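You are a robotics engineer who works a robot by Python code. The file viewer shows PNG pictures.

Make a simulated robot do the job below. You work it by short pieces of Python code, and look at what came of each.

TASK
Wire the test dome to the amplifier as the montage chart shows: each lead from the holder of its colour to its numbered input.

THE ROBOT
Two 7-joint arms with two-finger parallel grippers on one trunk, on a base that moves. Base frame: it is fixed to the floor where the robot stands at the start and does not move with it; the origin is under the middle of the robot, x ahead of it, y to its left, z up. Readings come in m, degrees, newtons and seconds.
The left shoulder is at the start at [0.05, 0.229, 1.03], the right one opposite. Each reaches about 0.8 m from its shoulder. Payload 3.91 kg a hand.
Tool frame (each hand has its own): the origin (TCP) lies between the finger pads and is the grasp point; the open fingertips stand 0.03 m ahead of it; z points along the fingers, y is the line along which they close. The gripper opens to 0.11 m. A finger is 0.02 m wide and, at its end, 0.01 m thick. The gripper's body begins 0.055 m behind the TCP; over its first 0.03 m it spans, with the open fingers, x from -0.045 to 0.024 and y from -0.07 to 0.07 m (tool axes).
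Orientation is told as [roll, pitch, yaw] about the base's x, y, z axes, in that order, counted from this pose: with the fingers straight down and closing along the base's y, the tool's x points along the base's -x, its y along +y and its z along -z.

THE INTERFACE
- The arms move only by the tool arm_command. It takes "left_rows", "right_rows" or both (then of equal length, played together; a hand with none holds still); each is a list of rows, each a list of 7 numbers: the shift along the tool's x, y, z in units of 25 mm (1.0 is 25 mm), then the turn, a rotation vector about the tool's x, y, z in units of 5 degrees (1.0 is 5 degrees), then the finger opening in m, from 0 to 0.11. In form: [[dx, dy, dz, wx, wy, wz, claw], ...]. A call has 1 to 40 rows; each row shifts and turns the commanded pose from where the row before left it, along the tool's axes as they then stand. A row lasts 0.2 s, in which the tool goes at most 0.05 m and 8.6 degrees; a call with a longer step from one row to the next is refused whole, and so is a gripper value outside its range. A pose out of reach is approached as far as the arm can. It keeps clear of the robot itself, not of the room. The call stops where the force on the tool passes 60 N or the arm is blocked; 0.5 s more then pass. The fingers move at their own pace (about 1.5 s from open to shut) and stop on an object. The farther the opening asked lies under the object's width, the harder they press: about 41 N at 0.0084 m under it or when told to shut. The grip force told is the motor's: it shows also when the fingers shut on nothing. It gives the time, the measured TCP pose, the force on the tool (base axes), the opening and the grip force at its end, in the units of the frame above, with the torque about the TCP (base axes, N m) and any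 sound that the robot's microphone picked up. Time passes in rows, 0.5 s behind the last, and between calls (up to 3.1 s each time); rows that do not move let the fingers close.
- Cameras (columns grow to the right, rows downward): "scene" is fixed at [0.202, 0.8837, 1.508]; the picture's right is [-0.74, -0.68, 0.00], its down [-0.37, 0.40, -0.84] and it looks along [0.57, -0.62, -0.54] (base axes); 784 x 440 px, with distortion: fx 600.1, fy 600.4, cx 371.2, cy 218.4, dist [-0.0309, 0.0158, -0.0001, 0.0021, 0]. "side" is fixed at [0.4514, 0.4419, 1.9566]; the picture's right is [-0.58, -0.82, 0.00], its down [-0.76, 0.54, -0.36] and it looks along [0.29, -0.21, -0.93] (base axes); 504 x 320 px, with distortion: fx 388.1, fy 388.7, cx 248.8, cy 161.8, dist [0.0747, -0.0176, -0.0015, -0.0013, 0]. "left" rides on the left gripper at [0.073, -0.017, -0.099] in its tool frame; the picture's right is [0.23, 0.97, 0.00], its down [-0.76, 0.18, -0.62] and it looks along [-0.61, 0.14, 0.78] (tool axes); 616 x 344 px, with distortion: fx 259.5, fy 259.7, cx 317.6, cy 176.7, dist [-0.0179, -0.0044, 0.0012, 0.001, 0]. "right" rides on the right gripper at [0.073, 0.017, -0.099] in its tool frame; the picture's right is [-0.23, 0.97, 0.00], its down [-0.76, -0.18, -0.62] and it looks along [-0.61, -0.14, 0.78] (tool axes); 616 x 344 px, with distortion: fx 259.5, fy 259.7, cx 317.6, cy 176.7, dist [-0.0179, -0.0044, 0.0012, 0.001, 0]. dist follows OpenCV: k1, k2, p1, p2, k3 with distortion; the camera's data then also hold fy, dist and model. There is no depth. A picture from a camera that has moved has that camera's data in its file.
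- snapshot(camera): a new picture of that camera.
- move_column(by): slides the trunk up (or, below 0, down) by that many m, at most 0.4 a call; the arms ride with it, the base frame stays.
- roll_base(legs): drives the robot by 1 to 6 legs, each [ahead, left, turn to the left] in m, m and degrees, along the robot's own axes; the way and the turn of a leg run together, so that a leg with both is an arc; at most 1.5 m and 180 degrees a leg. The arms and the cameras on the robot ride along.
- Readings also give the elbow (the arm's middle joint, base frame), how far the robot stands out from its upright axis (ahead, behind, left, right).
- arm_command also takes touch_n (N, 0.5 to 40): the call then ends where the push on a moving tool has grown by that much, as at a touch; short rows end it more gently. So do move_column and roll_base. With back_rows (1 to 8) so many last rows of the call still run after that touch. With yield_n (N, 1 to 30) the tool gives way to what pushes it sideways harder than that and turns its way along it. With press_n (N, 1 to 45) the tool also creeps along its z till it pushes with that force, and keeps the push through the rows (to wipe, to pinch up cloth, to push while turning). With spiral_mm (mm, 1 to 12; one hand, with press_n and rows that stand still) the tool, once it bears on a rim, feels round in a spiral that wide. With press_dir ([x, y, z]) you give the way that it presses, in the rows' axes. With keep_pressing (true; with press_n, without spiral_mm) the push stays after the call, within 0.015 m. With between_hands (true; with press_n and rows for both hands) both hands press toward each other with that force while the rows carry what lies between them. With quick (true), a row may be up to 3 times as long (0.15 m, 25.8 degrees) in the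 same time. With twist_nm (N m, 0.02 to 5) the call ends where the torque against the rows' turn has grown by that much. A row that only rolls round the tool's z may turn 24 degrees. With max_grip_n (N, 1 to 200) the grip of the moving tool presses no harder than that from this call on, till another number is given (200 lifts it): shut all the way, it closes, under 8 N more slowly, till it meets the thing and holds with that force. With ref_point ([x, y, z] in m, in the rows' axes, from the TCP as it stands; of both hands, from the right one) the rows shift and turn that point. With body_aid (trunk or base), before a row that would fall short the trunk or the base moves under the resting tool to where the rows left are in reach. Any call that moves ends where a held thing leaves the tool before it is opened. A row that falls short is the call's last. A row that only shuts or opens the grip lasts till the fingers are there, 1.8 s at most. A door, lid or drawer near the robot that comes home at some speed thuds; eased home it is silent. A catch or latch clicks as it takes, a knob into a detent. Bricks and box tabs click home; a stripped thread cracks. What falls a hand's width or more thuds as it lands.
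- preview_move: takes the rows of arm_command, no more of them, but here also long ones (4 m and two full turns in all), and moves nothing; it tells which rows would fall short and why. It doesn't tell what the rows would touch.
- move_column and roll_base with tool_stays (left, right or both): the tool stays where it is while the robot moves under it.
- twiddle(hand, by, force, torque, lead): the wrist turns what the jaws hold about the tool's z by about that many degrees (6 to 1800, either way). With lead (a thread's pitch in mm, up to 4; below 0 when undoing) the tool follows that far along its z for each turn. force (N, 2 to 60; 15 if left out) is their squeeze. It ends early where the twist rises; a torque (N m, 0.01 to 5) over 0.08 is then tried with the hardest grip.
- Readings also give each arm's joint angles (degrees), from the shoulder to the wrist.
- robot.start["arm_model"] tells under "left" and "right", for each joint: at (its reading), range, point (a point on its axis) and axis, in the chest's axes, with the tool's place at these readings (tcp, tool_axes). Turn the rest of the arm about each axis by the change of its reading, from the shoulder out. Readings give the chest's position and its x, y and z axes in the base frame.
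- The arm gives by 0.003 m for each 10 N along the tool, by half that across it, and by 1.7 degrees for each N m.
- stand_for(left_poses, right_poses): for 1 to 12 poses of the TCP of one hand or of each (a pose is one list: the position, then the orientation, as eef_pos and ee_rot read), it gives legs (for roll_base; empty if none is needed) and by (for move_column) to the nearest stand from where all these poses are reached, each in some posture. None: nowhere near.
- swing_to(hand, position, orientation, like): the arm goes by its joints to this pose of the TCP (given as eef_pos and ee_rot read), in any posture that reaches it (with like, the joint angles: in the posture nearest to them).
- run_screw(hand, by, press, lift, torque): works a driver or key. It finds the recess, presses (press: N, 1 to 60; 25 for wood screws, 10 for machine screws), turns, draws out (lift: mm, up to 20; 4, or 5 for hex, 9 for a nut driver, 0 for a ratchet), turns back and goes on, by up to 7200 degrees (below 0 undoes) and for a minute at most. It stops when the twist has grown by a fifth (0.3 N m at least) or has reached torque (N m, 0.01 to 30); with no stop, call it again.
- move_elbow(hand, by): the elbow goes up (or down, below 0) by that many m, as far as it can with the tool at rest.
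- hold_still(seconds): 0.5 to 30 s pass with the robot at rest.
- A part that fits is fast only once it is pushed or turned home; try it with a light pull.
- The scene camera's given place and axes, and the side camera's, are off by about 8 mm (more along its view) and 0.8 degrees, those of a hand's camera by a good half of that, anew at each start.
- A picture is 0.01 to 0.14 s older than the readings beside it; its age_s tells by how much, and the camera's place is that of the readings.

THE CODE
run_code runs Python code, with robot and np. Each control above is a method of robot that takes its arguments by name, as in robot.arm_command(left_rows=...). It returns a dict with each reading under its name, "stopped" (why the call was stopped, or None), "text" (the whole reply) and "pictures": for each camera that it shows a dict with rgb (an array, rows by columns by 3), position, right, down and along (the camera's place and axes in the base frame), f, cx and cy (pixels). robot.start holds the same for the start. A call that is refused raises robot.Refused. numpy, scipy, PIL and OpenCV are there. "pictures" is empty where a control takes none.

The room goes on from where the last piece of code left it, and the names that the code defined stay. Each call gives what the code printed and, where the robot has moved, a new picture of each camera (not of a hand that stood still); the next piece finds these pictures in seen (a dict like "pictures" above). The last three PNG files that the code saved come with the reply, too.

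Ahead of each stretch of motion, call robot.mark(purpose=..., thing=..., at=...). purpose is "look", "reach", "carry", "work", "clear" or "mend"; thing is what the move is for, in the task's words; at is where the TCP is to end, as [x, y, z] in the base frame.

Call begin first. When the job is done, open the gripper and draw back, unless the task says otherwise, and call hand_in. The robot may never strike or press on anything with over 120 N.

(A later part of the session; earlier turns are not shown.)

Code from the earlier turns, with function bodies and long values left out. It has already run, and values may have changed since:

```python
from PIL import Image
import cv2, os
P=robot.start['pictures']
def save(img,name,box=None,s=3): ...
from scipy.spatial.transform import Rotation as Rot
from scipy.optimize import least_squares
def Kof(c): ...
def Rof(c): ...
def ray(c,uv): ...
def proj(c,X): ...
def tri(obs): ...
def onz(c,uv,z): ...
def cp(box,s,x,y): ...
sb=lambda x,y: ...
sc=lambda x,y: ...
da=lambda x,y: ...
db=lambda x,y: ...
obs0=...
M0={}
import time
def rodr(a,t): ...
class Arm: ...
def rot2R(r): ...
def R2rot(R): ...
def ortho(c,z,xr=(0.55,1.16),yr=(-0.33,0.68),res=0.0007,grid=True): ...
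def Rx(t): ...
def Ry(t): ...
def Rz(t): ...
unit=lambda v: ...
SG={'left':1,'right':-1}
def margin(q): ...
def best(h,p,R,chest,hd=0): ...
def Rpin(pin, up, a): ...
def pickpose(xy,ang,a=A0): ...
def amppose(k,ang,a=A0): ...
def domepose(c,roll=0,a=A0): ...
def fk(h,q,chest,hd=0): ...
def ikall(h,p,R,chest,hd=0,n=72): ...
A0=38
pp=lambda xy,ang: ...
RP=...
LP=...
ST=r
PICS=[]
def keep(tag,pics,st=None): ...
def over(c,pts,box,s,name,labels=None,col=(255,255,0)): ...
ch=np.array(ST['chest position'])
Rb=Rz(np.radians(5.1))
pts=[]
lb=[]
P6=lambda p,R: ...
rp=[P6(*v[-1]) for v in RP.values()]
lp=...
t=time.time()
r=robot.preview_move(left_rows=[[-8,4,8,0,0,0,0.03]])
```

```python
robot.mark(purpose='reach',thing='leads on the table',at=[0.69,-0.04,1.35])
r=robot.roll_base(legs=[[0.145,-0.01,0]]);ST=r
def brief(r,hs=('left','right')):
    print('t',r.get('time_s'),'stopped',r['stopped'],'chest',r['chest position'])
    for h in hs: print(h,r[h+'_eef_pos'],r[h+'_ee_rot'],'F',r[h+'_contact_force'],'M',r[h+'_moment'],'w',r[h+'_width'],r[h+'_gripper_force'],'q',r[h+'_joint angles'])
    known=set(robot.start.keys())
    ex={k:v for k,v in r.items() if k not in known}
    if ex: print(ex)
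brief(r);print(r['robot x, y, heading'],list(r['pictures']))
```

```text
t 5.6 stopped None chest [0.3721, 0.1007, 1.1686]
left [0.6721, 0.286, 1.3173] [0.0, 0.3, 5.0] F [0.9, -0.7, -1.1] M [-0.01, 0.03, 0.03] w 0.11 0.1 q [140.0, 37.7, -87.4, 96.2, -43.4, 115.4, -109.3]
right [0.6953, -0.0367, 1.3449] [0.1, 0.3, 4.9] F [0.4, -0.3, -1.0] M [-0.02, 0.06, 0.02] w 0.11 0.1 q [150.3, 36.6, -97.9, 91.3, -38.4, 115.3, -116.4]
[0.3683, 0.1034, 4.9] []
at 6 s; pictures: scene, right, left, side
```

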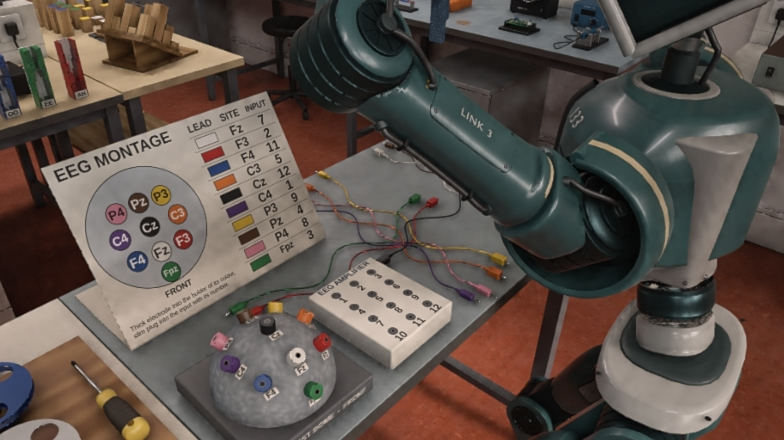

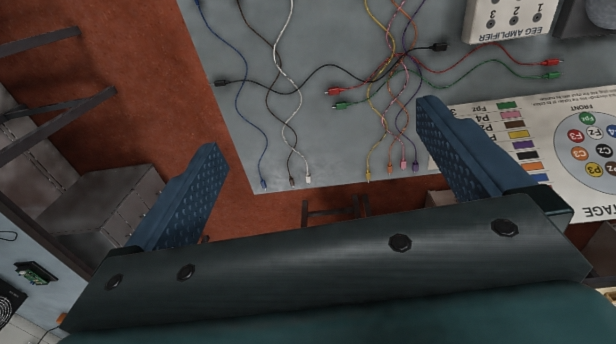

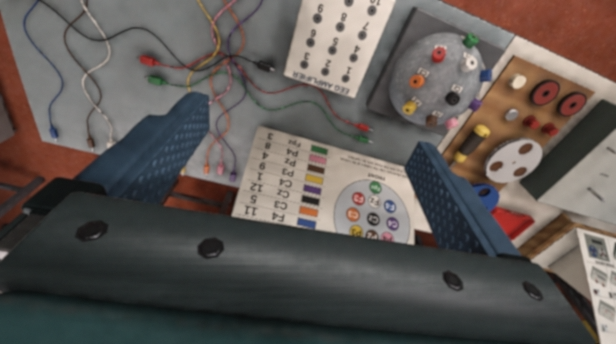

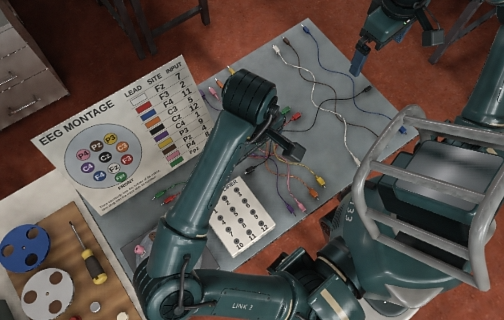

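```python
keep('s2',seen)
def getpic(tag,cam): return [d for d in PICS if d['tag']==tag and d['cam']==cam][-1]
CAL={k:np.zeros(6) for k in ('scene','side','left','right')}
def corr(c,cal=None,cam=None,extra=None):
    cam=cam or c['cam'];v=(cal or CAL)[cam]
    if extra is not None: v=v+extra
    R=Rof(c);d=dict(c);d['position']=np.array(c['position'])+R@v[:3];R2=R@Rot.from_rotvec(v[3:]).as_matrix()
    d['right'],d['down'],d['along']=R2.T;return d
def patch(c,X,e1,e2,half,res):
    t=np.arange(-half,half+res/2,res);A,B=np.meshgrid(t,t)
    W=X+A.reshape(-1,1)*e1+B.reshape(-1,1)*e2;uv=proj(c,W).reshape(len(t),len(t),2).astype(np.float32)
    return cv2.remap(c['rgb'],uv[...,0],uv[...,1],cv2.INTER_CUBIC,borderMode=cv2.BORDER_REPLICATE),t
def findring(c,X,search=0.012,rad=0.0078):
    res=0.0002;e1=np.array([1.,0,0]);e2=np.array([0,1.,0])
    im,t=patch(c,X,e1,e2,search+rad+0.002,res);g=im.astype(np.float32).mean(2)
    k=np.arange(-(rad+0.002),rad+0.002+res/2,res);T=(np.hypot(*np.meshgrid(k,k))>rad).astype(np.float32);T=cv2.GaussianBlur(T,(0,0),3)
    m=cv2.matchTemplate(g,T,cv2.TM_CCOEFF_NORMED);j,i=np.unravel_index(m.argmax(),m.shape)
    o=np.array([i,j])*res-(m.shape[0]-1)/2*res
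    return proj(c,X+o[0]*e1+o[1]*e2)[0],m.max(),o
OBS=[] # (pic, name, uv, sigma)
for tag,cam,ks in [('start','scene',range(1,13)),('start','side',range(1,13)),('s1','right',range(1,13)),('s1','left',range(1,13)),('s2','right',[1,2,3]),('s2','left',range(1,10)),('start','right',[4,5,6,7,8,9,11,12,1,2]),('start','left',range(7,13))]:
    c=getpic(tag,cam);out=[]
    for k in ks:
        uv,sc_,o=findring(c,M0['in%d'%k],0.015);out.append((k,round(float(sc_),2),np.round(o*1000,1).tolist()))
        if sc_>0.6: OBS.append((c,'in%d'%k,uv,0.25))
    print(tag,cam,out)
save(seen['right']['rgb'],'a.png',(200,0,616,200),3.6)
save(seen['left']['rgb'],'b.png',(230,0,510,160),5)
```

```text
start scene [(1, 0.97, [5.6, 2.6]), (2, 0.96, [5.2, 2.8]), (3, 0.96, [5.2, 2.8]), (4, 0.98, [5.2, 3.0]), (5, 0.96, [5.4, 2.6]), (6, 0.96, [5.2, 2.4]), (7, 0.97, [5.8, 2.8]), (8, 0.97, [5.6, 2.6]), (9, 0.97, [5.2, 2.8]), (10, 0.97, [5.2, 3.0]), (11, 0.97, [5.4, 2.6]), (12, 0.97, [5.2, 3.0])]
start side [(1, 0.96, [-4.6, -3.8]), (2, 0.95, [-4.8, -3.6]), (3, 0.94, [-5.0, -3.2]), (4, 0.95, [-5.0, -3.8]), (5, 0.94, [-5.2, -3.6]), (6, 0.95, [-5.0, -3.6]), (7, 0.93, [-4.8, -3.4]), (8, 0.96, [-4.6, -3.6]), (9, 0.95, [-5.0, -3.4]), (10, 0.95, [-5.0, -3.2]), (11, 0.95, [-4.8, -3.6]), (12, 0.96, [-4.6, -3.4])]
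s1 right [(1, 0.97, [1.8, 4.2]), (2, 0.95, [1.6, 3.2]), (3, 0.97, [1.2, 3.0]), (4, 0.96, [0.8, 4.2]), (5, 0.95, [0.6, 3.6]), (6, 0.96, [0.4, 2.8]), (7, 0.97, [0.0, 4.8]), (8, 0.97, [0.0, 3.8]), (9, 0.97, [-0.4, 3.2]), (10, 0.97, [-1.2, 5.4]), (11, 0.97, [-1.0, 4.2]), (12, 0.96, [-1.2, 3.6])]
s1 left [(1, 0.91, [8.2, -6.0]), (2, 0.9, [8.0, -7.8]), (3, 0.91, [7.6, -8.6]), (4, 0.92, [6.4, -5.8]), (5, 0.91, [6.2, -7.2]), (6, 0.91, [6.0, -9.0]), (7, 0.91, [5.2, -5.4]), (8, 0.92, [5.2, -7.0]), (9, 0.92, [4.6, -8.2]), (10, 0.92, [3.2, -5.2]), (11, 0.93, [3.2, -6.6]), (12, 0.93, [3.0, -8.0])]
s2 right [(1, 0.97, [-2.0, 3.8]), (2, 0.97, [-2.0, 2.8]), (3, 0.97, [-2.6, 2.6])]
s2 left [(1, 0.94, [2.4, -2.2]), (2, 0.94, [2.2, -3.8]), (3, 0.94, [1.4, -4.8]), (4, 0.94, [0.6, -2.0]), (5, 0.93, [0.4, -3.4]), (6, 0.94, [0.0, -5.4]), (7, 0.94, [-0.8, -1.6]), (8, 0.95, [-0.8, -3.4]), (9, 0.95, [-1.4, -4.8])]
start right [(4, 0.93, [6.6, 9.8]), (5, 0.92, [6.8, 9.0]), (6, 0.95, [7.0, 8.2]), (7, 0.73, [7.2, 10.8]), (8, 0.95, [6.2, 9.4]), (9, 0.94, [6.2, 8.8]), (11, 0.95, [5.2, 9.6]), (12, 0.95, [5.4, 9.0]), (1, 0.93, [7.8, 9.6]), (2, 0.94, [8.0, 8.4])]
start left [(7, 0.74, [15.0, 4.0]), (8, 0.7, [15.0, 1.6]), (9, 0.74, [15.0, -0.2]), (10, 0.88, [15.0, 4.6]), (11, 0.9, [15.0, 1.8]), (12, 0.88, [15.0, 0.0])]
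at 6 s; pictures: a.png, b.png
```

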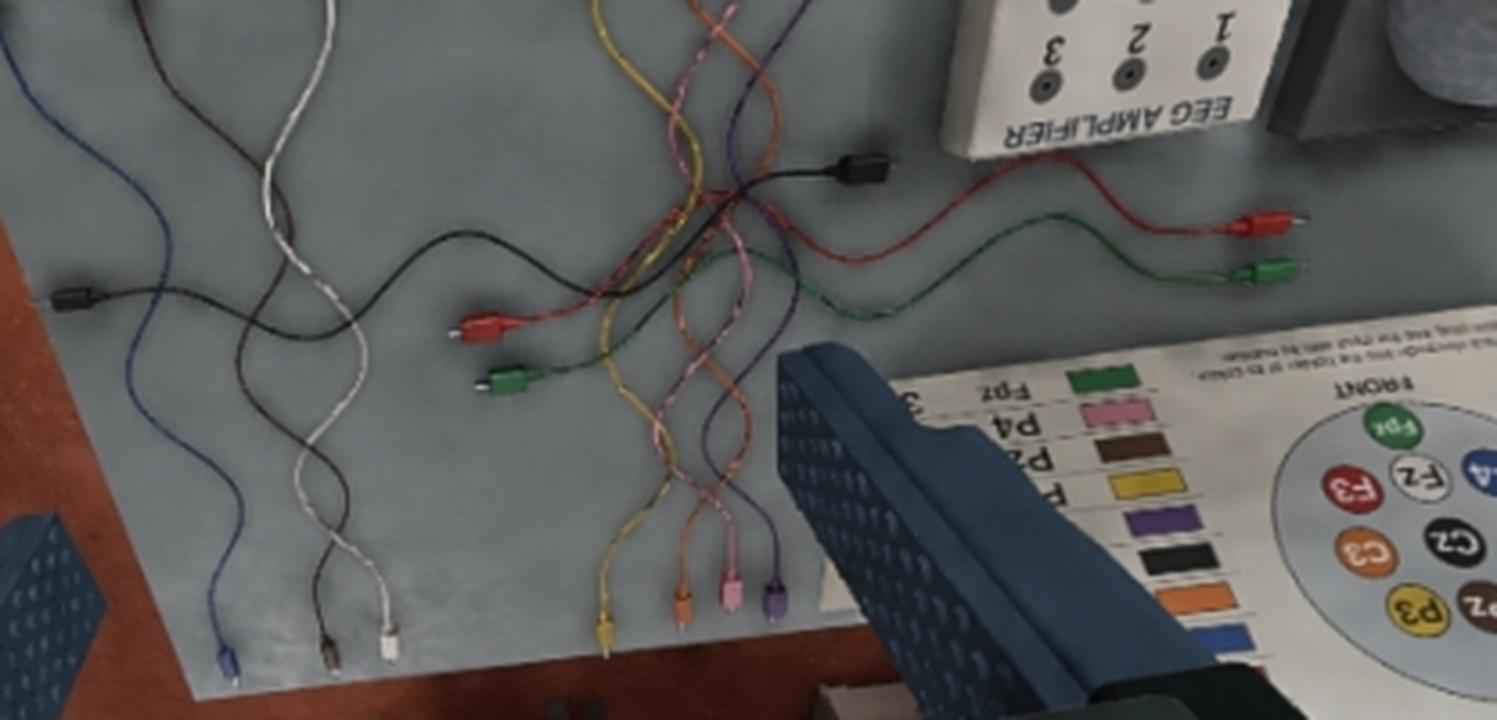

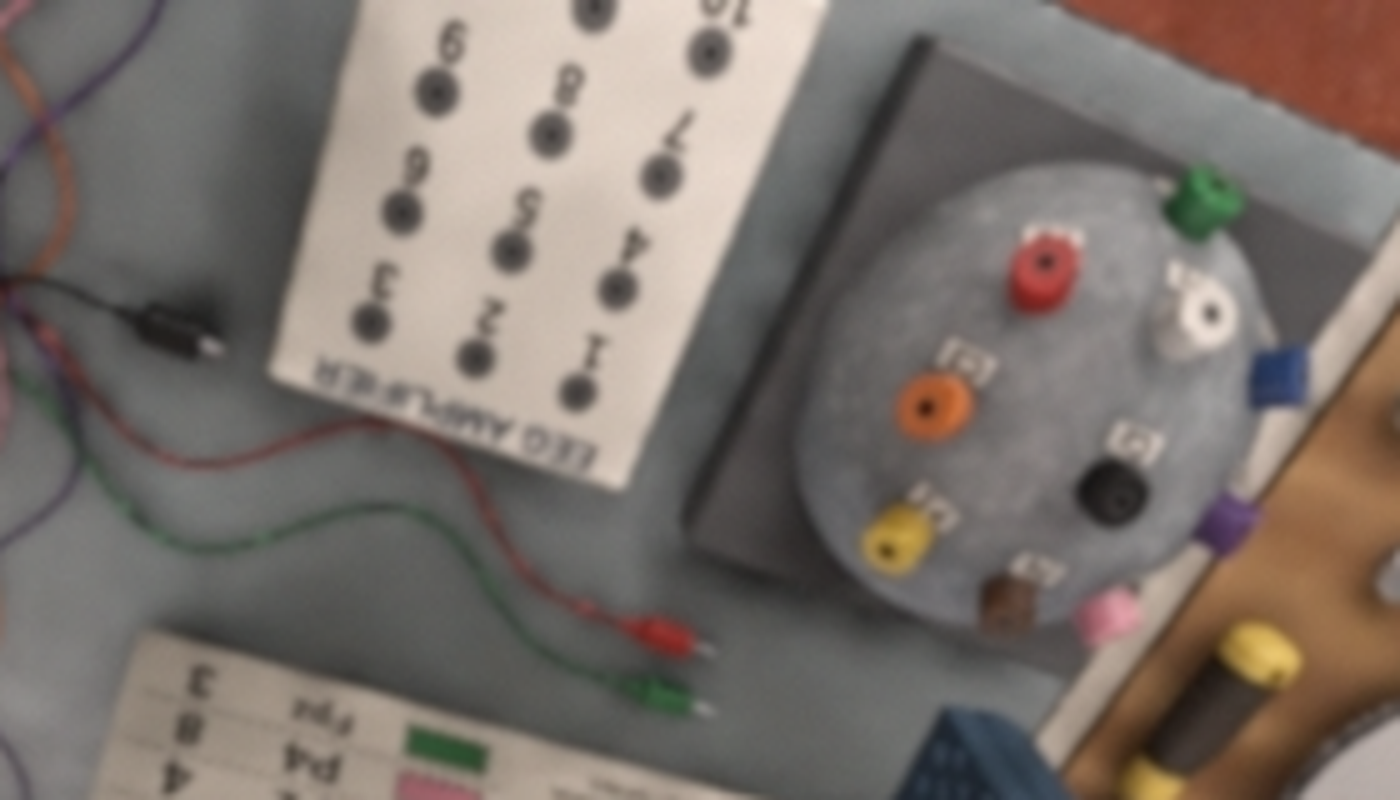

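```python
OBS=[o for o in OBS if not(o[0]['tag']=='start' and o[0]['cam']=='left')]
c=getpic('start','left')
for k in (10,11,12):
    uv,s_,o=findring(c,M0['in%d'%k]+[0.015,0,0],0.012);print(s_,o);OBS.append((c,'in%d'%k,uv,0.4))
def addobs(tag,cam,box,s,d,sig=0.5):
    c=getpic(tag,cam)
    for k,v in d.items(): OBS.append((c,k,np.array(cp(box,s,*v)),sig if k[:2]=='h_' else sig*1.4))
for k,(a,b) in obs0.items():
    if k[:2]!='in' and k[:3] not in('amp','bas'):
        sg=0.5 if k[:2]=='h_' else 0.7
        if not (k in('h_brown','h_yellow')): OBS.append((getpic('start','scene'),k,np.array(a),sg))
        OBS.append((getpic('start','side'),k,np.array(b),sg))
addobs('s2','right',(200,0),3.6,dict(blackR=(72,298),redR=(480,327),greenR=(506,380),blackL=(864,168),redL=(1272,223),greenL=(1274,270),blueF=(228,663),brownF=(330,655),whiteF=(390,645),yellowF=(604,632),orangeF=(683,606),pinkF=(731,591),purpleF=(775,600),tc_far=(196,699)),0.35)
addobs('s1','right',(190,0),3.5,dict(blueN=(112,248),brownN=(232,236),whiteN=(401,198),yellowN=(620,196),orangeN=(690,156),pinkN=(783,118),purpleN=(833,137),blackR=(183,488),redR=(527,512),greenR=(546,549),blueF=(302,760),brownF=(390,753),whiteF=(442,745),orangeF=(696,717),pinkF=(736,707),purpleF=(774,713),tc_near=(33,190),tc_far=(271,787),redL=(1187,433),greenL=(1190,466)),0.35)
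addobs('s1','right',(430,0),7,dict(h_orange=(1167,535),h_yellow=(1127,703)),0.35)
addobs('s1','left',(160,10),5,dict(yellowN=(144,150),orangeN=(256,138),pinkN=(400,150),purpleN=(472,212),blackL=(463,596),h_red=(1177,600),h_orange=(1084,708),h_green=(1325,527),redL=(902,826),greenL=(900,872)))
addobs('s2','left',(230,0),5,dict(h_red=(1046,262),h_orange=(927,408),h_yellow=(887,551),h_white=(1211,314),h_black=(1125,499),h_green=(1220,186),redL=(668,637),greenL=(663,696),blackL=(172,332)))
addobs('start','side',(110,150),7,dict(redL=(410,350),blackL=(978,143)))
addobs('start','side',(190,10),6,dict(orangeF=(178,443),pinkF=(133,487)))
LM={k:v.copy() for k,v in M0.items()}
LM.update(redL=np.array([.84,.46,.84]),blackL=np.array([.79,.22,.84]),orangeF=np.array([1.09,.12,.84]),pinkF=np.array([1.09,.16,.84]),purpleF=np.array([1.09,.19,.84]))
AMP=np.array([0.682,0.329,0.88,0.0,0.04,0.042])
def ampin(k,A=None):
    A=AMP if A is None else A;i,j=divmod(k-1,3);return A[:3]+Rz(A[3])@[(1.5-i)*A[4],(1-j)*A[5],0]
def bundle(sp=0.0003,sr=0.0005,verbose=True):
    global AMP
    names=sorted({o[1] for o in OBS if o[1][:2]!='in'});pics=[];
    for o in OBS:
        if not any(o[0] is p for p in pics): pics.append(o[0])
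    hp=[p for p in pics if p['cam'] in('left','right')];cams=list(CAL)
    grp=[[o for o in OBS if o[0] is p] for p in pics]
    x0=np.concatenate([np.concatenate([CAL[k] for k in cams]),AMP,np.concatenate([LM[k] for k in names]),np.zeros(6*len(hp))])
    def un(x):
        cal={k:x[6*i:6*i+6] for i,k in enumerate(cams)};A=x[24:30];L={k:x[30+3*i:33+3*i] for i,k in enumerate(names)};e=x[30+3*len(names):].reshape(-1,6)
        for k in range(1,13): L['in%d'%k]=ampin(k,A)
        return cal,A,L,e
    def f(x,det=False):
        cal,A,L,e=un(x);r=[];D=[]
        for p,g in zip(pics,grp):
            ex=next((e[i] for i,q in enumerate(hp) if q is p),None)
            d=proj(corr(p,cal,extra=ex),[L[o[1]] for o in g])-np.array([o[2] for o in g]);r.append((d/np.array([o[3] for o in g])[:,None]).ravel());D.append((p,g,d,ex))
        if det: return D
        for k in cams:
            s=(np.array([.008,.008,.012,.014,.014,.014]) if k in('scene','side') else np.array([.004,.004,.005,.007,.007,.007]));r.append(cal[k]/s)
        r.append((e/np.array([sp]*3+[sr]*3)).ravel())
        r.append(np.concatenate([(L[k]-LM[k])/0.05 for k in names]))
        return np.concatenate(r)
    s=least_squares(f,x0,x_scale=1e-3,loss='soft_l1',f_scale=2.)
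    cal,A,L,e=un(s.x);CAL.update(cal);AMP=A;LM.update(L)
    sd=np.sqrt(np.diag(np.linalg.inv(s.jac.T@s.jac)))
    if verbose:
        for i,k in enumerate(cams): print(k,np.round(CAL[k][:3]*1e3,1),np.round(np.degrees(CAL[k][3:]),2),'sd',np.round(sd[6*i:6*i+3]*1e3,1))
        print('amp',AMP,sd[24:27],'cost',s.cost,len(s.fun))
        for p,g,d,ex in f(s.x,True):
            w=np.linalg.norm(d,axis=1).argmax()
            if verbose>1 or np.abs(d).max()>1.5: print(p['tag'],p['cam'],len(g),'rms %.2f'%np.sqrt((d**2).mean()),g[w][1],d[w].round(1),None if ex is None else (np.round(ex*1e3,1)))
bundle(verbose=2)
for k in sorted(LM):
    if k[:2]!='in' and k[:3] not in('amp','bas'): print(k,LM[k],end='; ')
```

```text
0.90044945 [0.001  0.0048]
0.9079487 [0.0006 0.0018]
0.8885644 [0.0006 0.    ]
scene [ 3.7 -7.9 -6.7] [ 0.    0.23 -0.15] sd [3.3 3.6 3.6]
side [ -1.5  -0.8 -11.9] [ 0.27 -0.07  0.19] sd [4.6 4.3 3.8]
left [ 0.1 -0.7  9.5] [ 0.21  0.46 -0.02] sd [2.8 2.8 3.5]
right [ 2.4 -0.2  1.9] [-0.21 -0.07  0.  ] sd [2.9 2.8 3.6]
amp [0.6811 0.3271 0.8926 0.005  0.04   0.0421] [0.0031 0.0028 0.0034] cost 36.74929481908542 531
start scene 38 rms 0.16 blueN [0.6 0.3] None
start side 44 rms 0.20 yellowN [-0.5  0.6] None
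s1 right 34 rms 0.15 redR [-0.4 -0.4] [-0.1 -0.2 -0.1  0.2  0.1 -0.5]
s1 left 22 rms 0.21 greenL [ 0.8 -0.2] [ 0.9  0.2 -0.  -0.3  1.2  0.3]
s2 right 17 rms 0.18 greenL [-0.5 -0.1] [ 0.1 -0.   0.1  0.   0.1  0.2]
s2 left 18 rms 0.16 greenL [0.5 0. ] [-0.8 -0.2  0.   0.2 -0.9 -0.2]
start right 10 rms 0.10 in7 [ 0.1 -0.3] [-0.1  0.2  0.1 -0.2 -0.2  0.3]
start left 3 rms 0.12 in10 [-0.2 -0.2] [-0.  -0.1  0.   0.1 -0.  -0. ]
blackL [0.7794 0.2112 0.8553]; blackR [ 0.7862 -0.2715  0.8525]; blueF [ 1.0924 -0.2556  0.8515]; blueN [ 0.6127 -0.2602  0.8511]; brownF [ 1.0955 -0.1703  0.8517]; brownN [ 0.6162 -0.1824  0.8526]; chartBR [0.9203 0.2221 0.8457]; greenL [0.8718 0.4733 0.8555]; greenR [ 0.8793 -0.006   0.8543]; h_black [0.6907 0.5414 0.9843]; h_blue [0.6391 0.596  0.9499]; h_brown [0.7508 0.5403 0.9588]; h_green [0.5986 0.5431 0.9227]; h_orange [0.6905 0.4731 0.9567]; h_pink [0.744  0.5911 0.9539]; h_purple [0.6934 0.6092 0.957 ]; h_red [0.6369 0.4886 0.9495]; h_white [0.6317 0.5425 0.9639]; h_yellow [0.7422 0.489  0.9534]; orangeF [1.0862 0.1155 0.8526]; orangeN [0.6096 0.1001 0.8547]; pinkF [1.0763 0.1514 0.854 ]; pinkN [0.5965 0.1537 0.8538]; purpleF [1.0918 0.187  0.8513]; purpleN [0.6109 0.1839 0.8535]; redL [0.8416 0.4602 0.8573]; redR [ 0.8416 -0.0185  0.8554]; tc_far [ 1.1338 -0.2981  0.8435]; tc_near [ 0.5724 -0.2986  0.8454]; whiteF [ 1.0898 -0.1196  0.8534]; whiteN [ 0.6096 -0.0737  0.8518]; yellowF [1.1048 0.0531 0.8523]; yellowN [0.6268 0.0585 0.8538];
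at 6 s; pictures: none, as the robot has not moved
```

```python
from scipy.interpolate import CubicSpline, PchipInterpolator
from scipy.spatial.transform import Slerp, RotationSpline
def cur(h,st=None):
    st=st or ST;return np.array(st[h+'_eef_pos']),rot2R(st[h+'_ee_rot'])
def ang(Ra,Rb): return np.degrees(Rot.from_matrix(Ra.T@Rb).magnitude())
def dense(keys,v=0.04,w=7.2):
    # smooth curve through key poses; returns function of arc "time" (rows) and its length
    t=[0]
    for (p,R),(q,S) in zip(keys[:-1],keys[1:]): t.append(t[-1]+max(np.linalg.norm(q-p)/v,ang(R,S)/w,1e-3))
    t=np.array(t);ps=PchipInterpolator(t,np.array([k[0] for k in keys]))
    rs=Slerp(t,Rot.from_matrix(np.array([k[1] for k in keys])))
    u=np.linspace(0,t[-1],600);Pp=ps(u);Rr=rs(u)
    ds=np.maximum(np.linalg.norm(np.diff(Pp,axis=0),axis=1)/v,np.degrees((Rr[:-1].inv()*Rr[1:]).magnitude())/w);s=np.r_[0,np.cumsum(ds)]
    def f(x):
        uu=np.clip(np.interp(x,s,u),0,t[-1]);return list(zip(ps(uu),rs(uu).as_matrix()))
    return f,s[-1]
def prof(L,n=None):
    n=n or int(np.ceil(L+2.0));n=max(n,3);wt=np.ones(n);wt[0]=.5;wt[-1]=.35
    if n>4: wt[-2]=.7;wt[1]=.85
    return np.cumsum(wt)/wt.sum()*L
def torows(start,poses,grip):
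    p,R=start;rows=[];g=np.broadcast_to(grip,len(poses))
    for (q,S),gg in zip(poses,g):
        rows.append([float(x) for x in np.r_[R.T@(q-p)/0.025,np.degrees(Rot.from_matrix(R.T@S).as_rotvec())/5,gg]]);p,R=q,S
    return rows
def pathposes(keys,v=0.04,w=7.2,n=None):
    f,L=dense(keys,v,w);return f(prof(L,n))
def chestnow(): return np.array(ST['chest position']),np.degrees(np.arctan2(ST['chest axes'][0][1],ST['chest axes'][0][0]))
def dp(h,poses,q0=None,ch=None):
    chest,hd=ch or chestnow();prev=np.array([q0]) if q0 is not None else None;cost=np.zeros(1);back=[];Q=[]
    for p,R in poses:
        q,E=ikall(h,p,R,chest,hd,120)
        if len(q):
            El=(E-chest)@Rz(np.radians(hd));ok=(E[:,2]>0.97)&((El[:,1]*SG[h]>0.2)|(El[:,0]>0.25));q=q[ok]
        if len(q)==0: return None,len(Q)
        c=(np.maximum(0,25-margin(q))/8)**2
        if prev is None: cost=c;back.append(None)
        else:
            d=((q[:,None]-prev[None])**2).sum(2)/150+cost[None];b=d.argmin(1);cost=d.min(1)+c;back.append(b)
        prev=q;Q.append(q)
    i=cost.argmin();out=[]
    for q,b in zip(Q[::-1],back[::-1]):
        out.append(q[i]);i=b[i] if b is not None else 0
    return np.array(out[::-1]),cost.min()
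def prev(h,keys,grip=0.03,show=True):
    # preview through the robot (long rows) and my own continuous check
    po=pathposes(keys);q,c=dp(h,po,ST[h+'_joint angles'])
    n=min(40,len(po));p2=pathposes(keys,n=n)
    try: t=robot.preview_move(**{h+'_rows':torows(keys[0],p2,grip)})['text']
    except robot.Refused as e: t='refused '+str(e)
    s='rows %d | '%len(po)+('own: none at %d'%c if q is None else 'own: margin %d step %d end %s'%(margin(q[2:]).min(),np.abs(np.diff(q,axis=0)).max(),q[-1].round()))+' | '+t[:330]
    if show: print(s)
    return t.startswith('every')
ZT=0.845;GZ=0.022
def pickpose(xy,angd,a=A0,z=None):
    R=Rpin([np.cos(np.radians(angd)),np.sin(np.radians(angd)),0],[0,0,1],a);return np.array([xy[0],xy[1],ZT+0.008 if z is None else z])-GZ*R[:,2],R
def amppose(k,angd,a=A0,hgt=0.017):
    R=Rpin([0,0,-1],[np.cos(np.radians(angd)),np.sin(np.radians(angd)),0],a);return ampin(k)+[0,0,hgt]-GZ*R[:,2],R
up=lambda P_,d:(P_[0]+np.array([0,0,d]),P_[1])
g=pickpose(LM['redL'],90);pre=(g[0]+[0,-0.015,0.05],g[1])
k0=[cur('left'),pre,g]
prev('left',k0)
for la in (0,-30,180,225,270):
    e=amppose(2,la);print(la,end=' ');prev('left',k0+[up(g,0.07),up(e,0.05),e])
for la,mid in ((270,180),(270,0),(300,0),(240,180)):
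    e=amppose(2,la);m=amppose(2,mid,hgt=0.13);print(la,mid,end=' ');prev('left',k0+[up(g,0.07),(m[0]+[0.04,0,0],m[1]),up(e,0.05),e])
```

```text
rows 18 | own: margin 0 step 190 end [  93.   24. -130.   84.   69.  -96.  -29.] | left hand would fall short: row 9, 10, 11, 12, 13, 14, 15, 16 (row 9: joint 6, 7 at its end (1 is at the shoulder); short by 0.021 m and 5.0 degrees; another posture of the arm reaches the last pose; with body_aid the robot looks for a place from which the rows are in reach)
0 rows 38 | own: margin 0 step 190 end [ 100.   31. -123.   85.  128.  -93. -142.] | left hand would fall short: row 9, 10, 11, 12, 13, 14, 15, 16, 19, 20, 21, 22, 23, 24, 25, 26, 27, 28, 29, 30, 31, 32, 33, 34, 35, 36 (row 9: joint 6, 7 at its end (1 is at the shoulder); short by 0.022 m and 5.0 degrees; another posture of the arm reaches the last pose; with body_aid the robot looks for a place from which the r
-30 rows 41 | own: margin 0 step 190 end [  99.   24. -121.   88.  115.  -99. -158.] | left hand would fall short: row 9, 10, 11, 12, 13, 14, 15, 19, 20, 21, 22, 23, 24, 25, 26, 27, 28, 29, 30, 31, 32, 33, 34, 35, 36, 37, 38 (row 9: joint 6, 7 at its end (1 is at the shoulder); short by 0.027 m and 6.0 degrees; another posture of the arm reaches the last pose; with body_aid the robot looks for a place from which t
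180 rows 38 | own: none at 34 | left hand would fall short: row 9, 10, 11, 12, 13, 14, 15, 16 (row 9: joint 6, 7 at its end (1 is at the shoulder); short by 0.022 m and 5.0 degrees; another posture of the arm reaches the last pose; with body_aid the robot looks for a place from which the rows are in reach)
225 rows 42 | own: margin 0 step 190 end [ 103.   31. -124.  133.   56.  -94.  146.] | left hand would fall short: row 8, 9, 10, 11, 12, 13, 14, 15 (row 8: joint 6, 7 at its end (1 is at the shoulder); short by 0.004 m and 1.0 degrees; another posture of the arm reaches the last pose; with body_aid the robot looks for a place from which the rows are in reach)
270 rows 46 | own: margin 0 step 189 end [ 122.    4. -144.  111.  104.  -72.  170.] | left hand would fall short: row 8, 9, 10, 11, 12, 13, 14 (row 8: joint 6, 7 at its end (1 is at the shoulder); short by 0.03 m and 7.0 degrees; another posture of the arm reaches the last pose; with body_aid the robot looks for a place from which the rows are in reach)
270 180 rows 51 | own: margin 0 step 190 end [ 122.    4. -144.  111.  104.  -72.  170.] | left hand would fall short: row 7, 8, 9, 10, 11, 12, 13, 14, 15, 16, 17, 18, 19, 20, 21 (row 7: joint 6, 7 at its end (1 is at the shoulder); short by 0.015 m and 4.0 degrees; another posture of the arm reaches the last pose; with body_aid the robot looks for a place from which the rows are in reach)
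270 0 rows 51 | own: margin 0 step 341 end [ 108.   18. -128.  111.  -89.   92.   -7.] | left hand would fall short: row 7, 8, 9, 10, 11, 12, 13, 14, 15, 16, 17, 18, 19, 20, 21, 22, 23, 24, 25, 26, 27, 28, 29, 30, 31, 32, 33, 34 (row 7: joint 6, 7 at its end (1 is at the shoulder); short by 0.015 m and 4.0 degrees; another posture of the arm reaches the last pose; with body_aid the robot looks for a place from which
300 0 rows 46 | own: margin 0 step 189 end [  90.   25. -106.   98.   92. -112. -172.] | left hand would fall short: row 8, 9, 10, 11, 12, 13, 14, 17, 18, 19, 20, 21, 22, 23, 24, 25, 26, 27, 28, 29, 30, 31, 32, 33, 34, 35, 36, 37, 38 (row 8: joint 6, 7 at its end (1 is at the shoulder); short by 0.03 m and 7.0 degrees; another posture of the arm reaches the last pose; with body_aid the robot looks for a place from w
240 180 rows 46 | own: margin 0 step 189 end [ 101.   27. -121.  126.   66.  -98.  156.] | left hand would fall short: row 8, 9, 10, 11, 12, 13, 14 (row 8: joint 6, 7 at its end (1 is at the shoulder); short by 0.03 m and 7.0 degrees; another posture of the arm reaches the last pose; with body_aid the robot looks for a place from which the rows are in reach)
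at 6 s; pictures: scene, side
```

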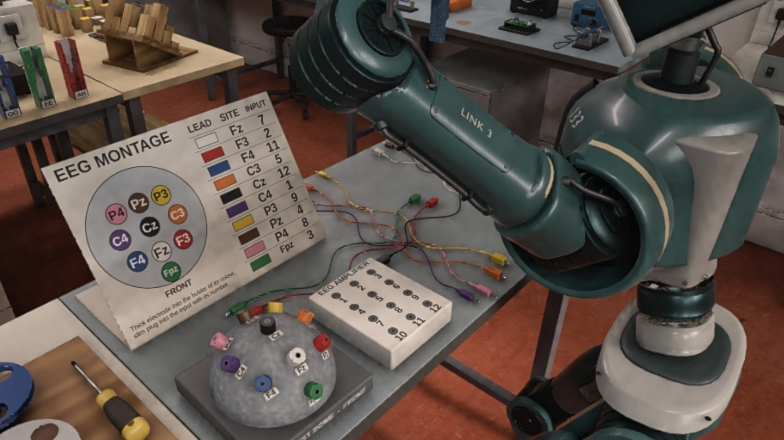

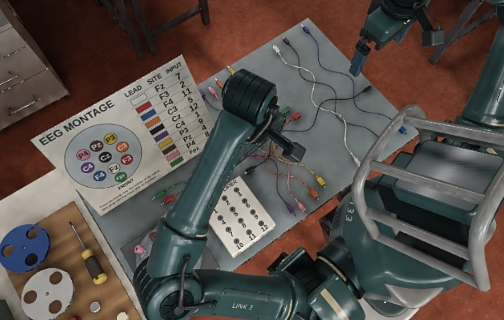

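```python
cs,cd=corr(getpic('start','scene')),corr(getpic('start','side'))
sa=lambda x,y:cp((30,80),4,x,y)
CH_TR=tri([(cs,sa(945,45)),(cd,(186,54))]);CH_TL=tri([(cs,sa(44,353)),(cd,(29.5,140))]);CH_BL=tri([(cs,sa(407,1080)),(cd,(101,215))])
print(CH_TR,CH_TL,CH_BL)
HC='white red blue green purple pink black orange yellow brown'.split()
Hh=np.array([LM['h_'+c] for c in HC if c!='brown'])
s=least_squares(lambda x:np.linalg.norm(Hh-x[:3],axis=1)-x[3],[.69,.54,.88,.104]);print(s.x,s.fun)
DC=s.x[:3].copy();DR=s.x[3]
for c in HC:
    v=LM['h_'+c]-DC;print(c,np.linalg.norm(v).round(4),np.degrees(np.arccos(unit(v)[2])).round(1),np.degrees(np.arctan2(v[1],v[0])).round(1),end='; ')
def boxpts(x,y,z,st=0.008):
    g=[np.linspace(a,b,max(2,int(np.ceil((b-a)/st))+1)) for a,b in (x,y,z)];G=np.stack(np.meshgrid(*g,indexing='ij'),-1).reshape(-1,3)
    m=np.zeros(len(G),bool)
    for i,(a,b) in enumerate((x,y,z)): m|=np.isclose(G[:,i],a)|np.isclose(G[:,i],b)
    return G[m]
CAMT={'left':(np.array([0.073,-0.0175,-0.099]),np.array([[0.229,0.9734,0],[-0.7612,0.179,-0.6233],[-0.6067,0.1427,0.782]]).T),'right':(np.array([0.073,0.0175,-0.099]),np.array([[-0.229,0.9734,0],[-0.7612,-0.179,-0.6233],[-0.6067,-0.1427,0.782]]).T)}
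def handparts(h,w):
    f=np.concatenate([boxpts((-.01,.01),sorted((s*w/2,s*(w/2+.01))),(0,.03),.005) for s in(1,-1)])
    f2=np.concatenate([boxpts((-.015,.015),sorted((s*w/2,s*(w/2+.015))),(-.055,0)) for s in(1,-1)])
    b=np.concatenate([boxpts((-.024,.024),(-.062,.062),(-.12,-.055)),boxpts((-.046,-.024),(-.02,.02),(-.11,-.055))])
    cam=boxpts((-.023,.023),(-.023,.023),(-.028,0.002))@CAMT[h][1].T+CAMT[h][0]
    sp=Rot.random(300,random_state=1).apply([0,0,1.]);wr=np.concatenate([sp*0.07+[0,0,-.19],sp*0.045+[0,0,-.13]])
    return dict(tip=f,fing=f2,body=b,cam=cam,wrist=wr)
def sdbox(X,lo,hi):
    d=np.maximum(np.array(lo)-X,X-np.array(hi));return np.linalg.norm(np.maximum(d,0),axis=1)+np.minimum(d.max(1),0)
def sdcap(X,a,b,r):
    t=np.clip((X-a)@(b-a)/((b-a)@(b-a)),0,1);return np.linalg.norm(X-a-t[:,None]*(b-a),axis=1)-r
DONE_A=[];DONE_D=[]
def env(X):
    o={}
    o['table']=sdbox(X,(.573,-.3,.8),(1.134,1.6,ZT));o['amp']=sdbox(X,(AMP[0]-.088,AMP[1]-.074,.8),(AMP[0]+.091,AMP[1]+.074,AMP[2]))
    o['plate']=sdbox(X,(DC[0]-.1,DC[1]-.1,.8),(DC[0]+.1,DC[1]+.1,DC[2]));o['dome']=np.linalg.norm(X-DC,axis=1)-(DR-0.013)
    o['hold']=np.min([sdcap(X,DC,DC+unit(LM['h_'+c]-DC)*(DR-0.010),0.011) for c in HC],0)
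    b=np.array([.92,0,ZT]);t=CH_TR[0]*[1,0,1];e=unit(t-b);n=np.array([-e[2],0,e[0]])
    o['chart']=np.minimum(sdbox(np.stack([(X-b)@e,X[:,1],(X-b)@n],1),(0,.22,-.01),(np.linalg.norm(t-b),.64,0)),sdbox(X,(1.0,.22,.8),(1.13,.64,1.0)))
    if DONE_A: o['aplug']=np.min([sdcap(X,ampin(k),ampin(k)+[0,0,.032],0.008) for k in DONE_A],0)
    if DONE_D: o['dplug']=np.min([sdcap(X,LM['h_'+c],LM['h_'+c]+unit(LM['h_'+c]-DC)*0.03,0.010) for c in DONE_D],0)
    return o
def clear(h,poses,w=0.03,lim=0.02):
    HP=handparts(h,w);res={}
    for i,(p,R) in enumerate(poses):
        for k,X in HP.items():
            for e,d in env(X@R.T+p).items():
                m=d.min()
                if m<res.get((k,e),(lim,0))[0]: res[(k,e)]=(m,i)
    return ' '.join('%s-%s %.0f@%d'%(k,e,m*1e3,i) for (k,e),(m,i) in sorted(res.items(),key=lambda t:t[1][0]))
def Rv(psi,tilt=0):
    # camera side toward azimuth psi; tilt>0 points the fingers toward that side
    return Rpin([np.cos(np.radians(psi)),np.sin(np.radians(psi)),0],[0,0,1],90-tilt)
g=pickpose(LM['redL'][:2]+[0,-0.004],90);pre=(g[0]+[0,-0.02,0.055],g[1])
k0=[cur('left'),(np.array([.72,.32,1.2]),Rv(275,5)),(np.array([.78,.37,1.07]),Rv(5,20)),pre]
e=amppose(2,0)
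print();prev('left',k0+[g]);k1=k0+[g,up(g,0.06),up(e,0.05),e];prev('left',k1);print(clear('left',pathposes(k1),lim=0.04))
```

```text
(array([1.0694, 0.2147, 1.1079]), [np.float64(0.0046629566789134205), np.float64(0.004662956678913758)]) (array([1.063 , 0.6429, 1.1148]), [np.float64(0.0011835180030296852), np.float64(0.001183518003029529)]) (array([0.9168, 0.6408, 0.8505]), [np.float64(0.0004701291325557308), np.float64(0.0004701291325558032)])
[0.6918 0.5414 0.8825 0.1013] [-0.0002  0.0001  0.0002  0.0002 -0.0006  0.0002  0.0004 -0.0006  0.0003]
white 0.1012 36.5 178.9; red 0.1014 48.6 -136.1; blue 0.1015 48.4 134.0; green 0.1015 66.7 178.9; purple 0.1008 42.3 88.6; pink 0.1015 45.3 43.6; black 0.1018 0.6 178.1; orange 0.1008 42.6 -91.0; yellow 0.1016 45.7 -46.1; brown 0.0965 37.7 -1.0; 
rows 42 | own: margin 11 step 8 end [  92.   23. -130.   84. -111.   96.  152.] | every row is in reach
rows 61 | own: margin 11 step 8 end [ 100.   31. -123.   85.  -52.   93.   38.] | every row is in reach
tip-amp 5@60 body-amp 8@39 tip-table 8@39 fing-plate 20@39 fing-table 22@39 tip-plate 25@39 fing-amp 25@60 body-table 32@39 body-chart 39@39
at 6 s; pictures: scene, side
```

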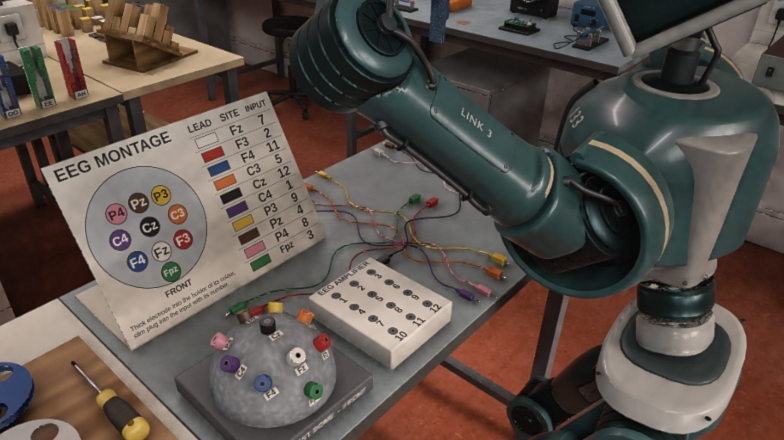

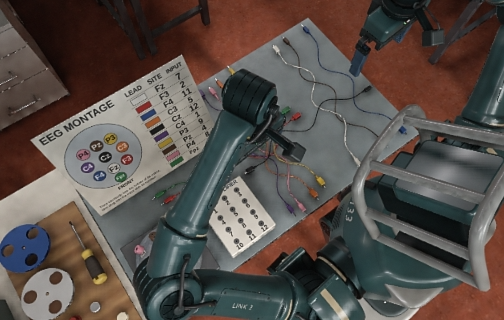

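```python
def run(h,keys,grip,v=0.042,w=7.8,g0=None,other=None,**kw):
    global ST
    po=pathposes(keys,v,w);rows=None
    gs=np.full(len(po),grip) if np.isscalar(grip) else np.interp(np.linspace(0,1,len(po)),*grip)
    rows=torows(keys[0],po,gs)
    orow=None
    if other:
        oh,okeys,og=other;n=max(len(po),len(pathposes(okeys,v,w)))
        po=pathposes(keys,v,w,n);gs=np.full(n,grip) if np.isscalar(grip) else np.interp(np.linspace(0,1,n),*grip)
        rows=torows(keys[0],po,gs);orow=torows(okeys[0],pathposes(okeys,v,w,n),og)
    for i in range(0,len(rows),40):
        a={h+'_rows':rows[i:i+40]}
        if orow: a[oh+'_rows']=orow[i:i+40]
        r=robot.arm_command(**a,**kw);ST=r
        if r['stopped']: break
    brief(r,[h]+([other[0]] if other else []))
    p,R=cur(h);print('off',((p-keys[-1][0])*1e3).round(1),round(ang(R,keys[-1][1]),2),'rows',len(rows))
    return r
robot.mark(purpose='reach',thing="red lead's slim plug",at=[float(x) for x in g[0]])
print(clear('left',pathposes(k0),w=0.06,lim=0.04))
r=run('left',k0,0.03,w=8.0)
```

```text
tip-plate 17@39 fing-amp 31@39 tip-amp 38@39
t 13.3 stopped None chest [0.3683, 0.1024, 1.1665]
left [0.8412, 0.4195, 0.9217] [0.3, 52.1, -89.9] F [-0.8, -0.3, 0.1] M [-0.02, 0.02, 0.0] w 0.0305 0.1 q [100.0, 22.0, -129.1, 88.5, -105.5, 100.4, 150.9]
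{"left joints allow a turn about the tool's z of": [320.0, -20.0]}
off [-0.4  0.6  0.2] 0.25 rows 36
at 13 s; pictures: scene, right, left, side
```

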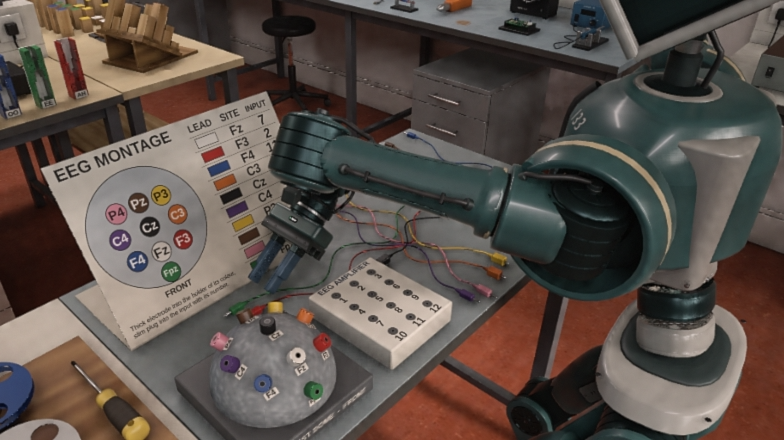

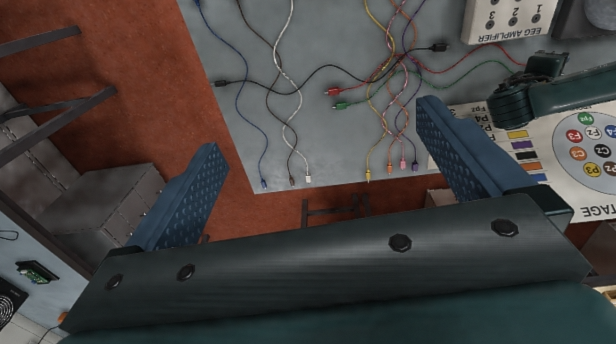

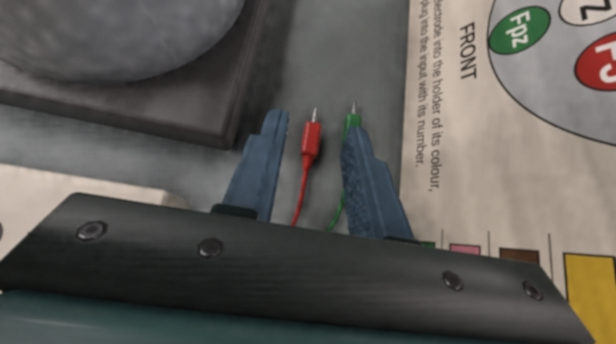

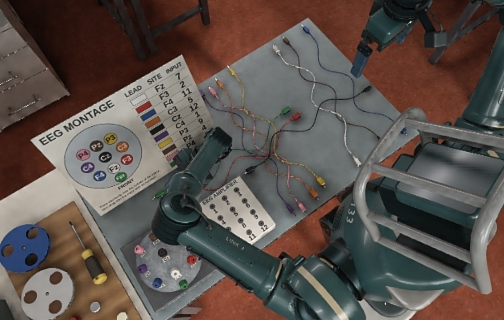

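```python
keep('p1',seen)
cl=corr(getpic('p1','left'));p,R=cur('left')
tp=[p+R@np.array(t) for t in [(.01,s*0.01525,.03) for s in(1,-1)]+[(-.01,s*0.01525,.03) for s in(1,-1)]+[(.01,s*0.02525,.03) for s in(1,-1)]]
over(cl,tp+[LM['redL'],LM['greenL']],(200,80,420,240),6.5,'a.png')
over(corr(getpic('p1','scene')),tp+[LM['greenL']],(210,190,350,330),8,'b.png')
save(seen['left']['rgb'],'c.png',(380,0,616,160),5)
```

```text
at 13 s; pictures: a.png, b.png, c.png
```

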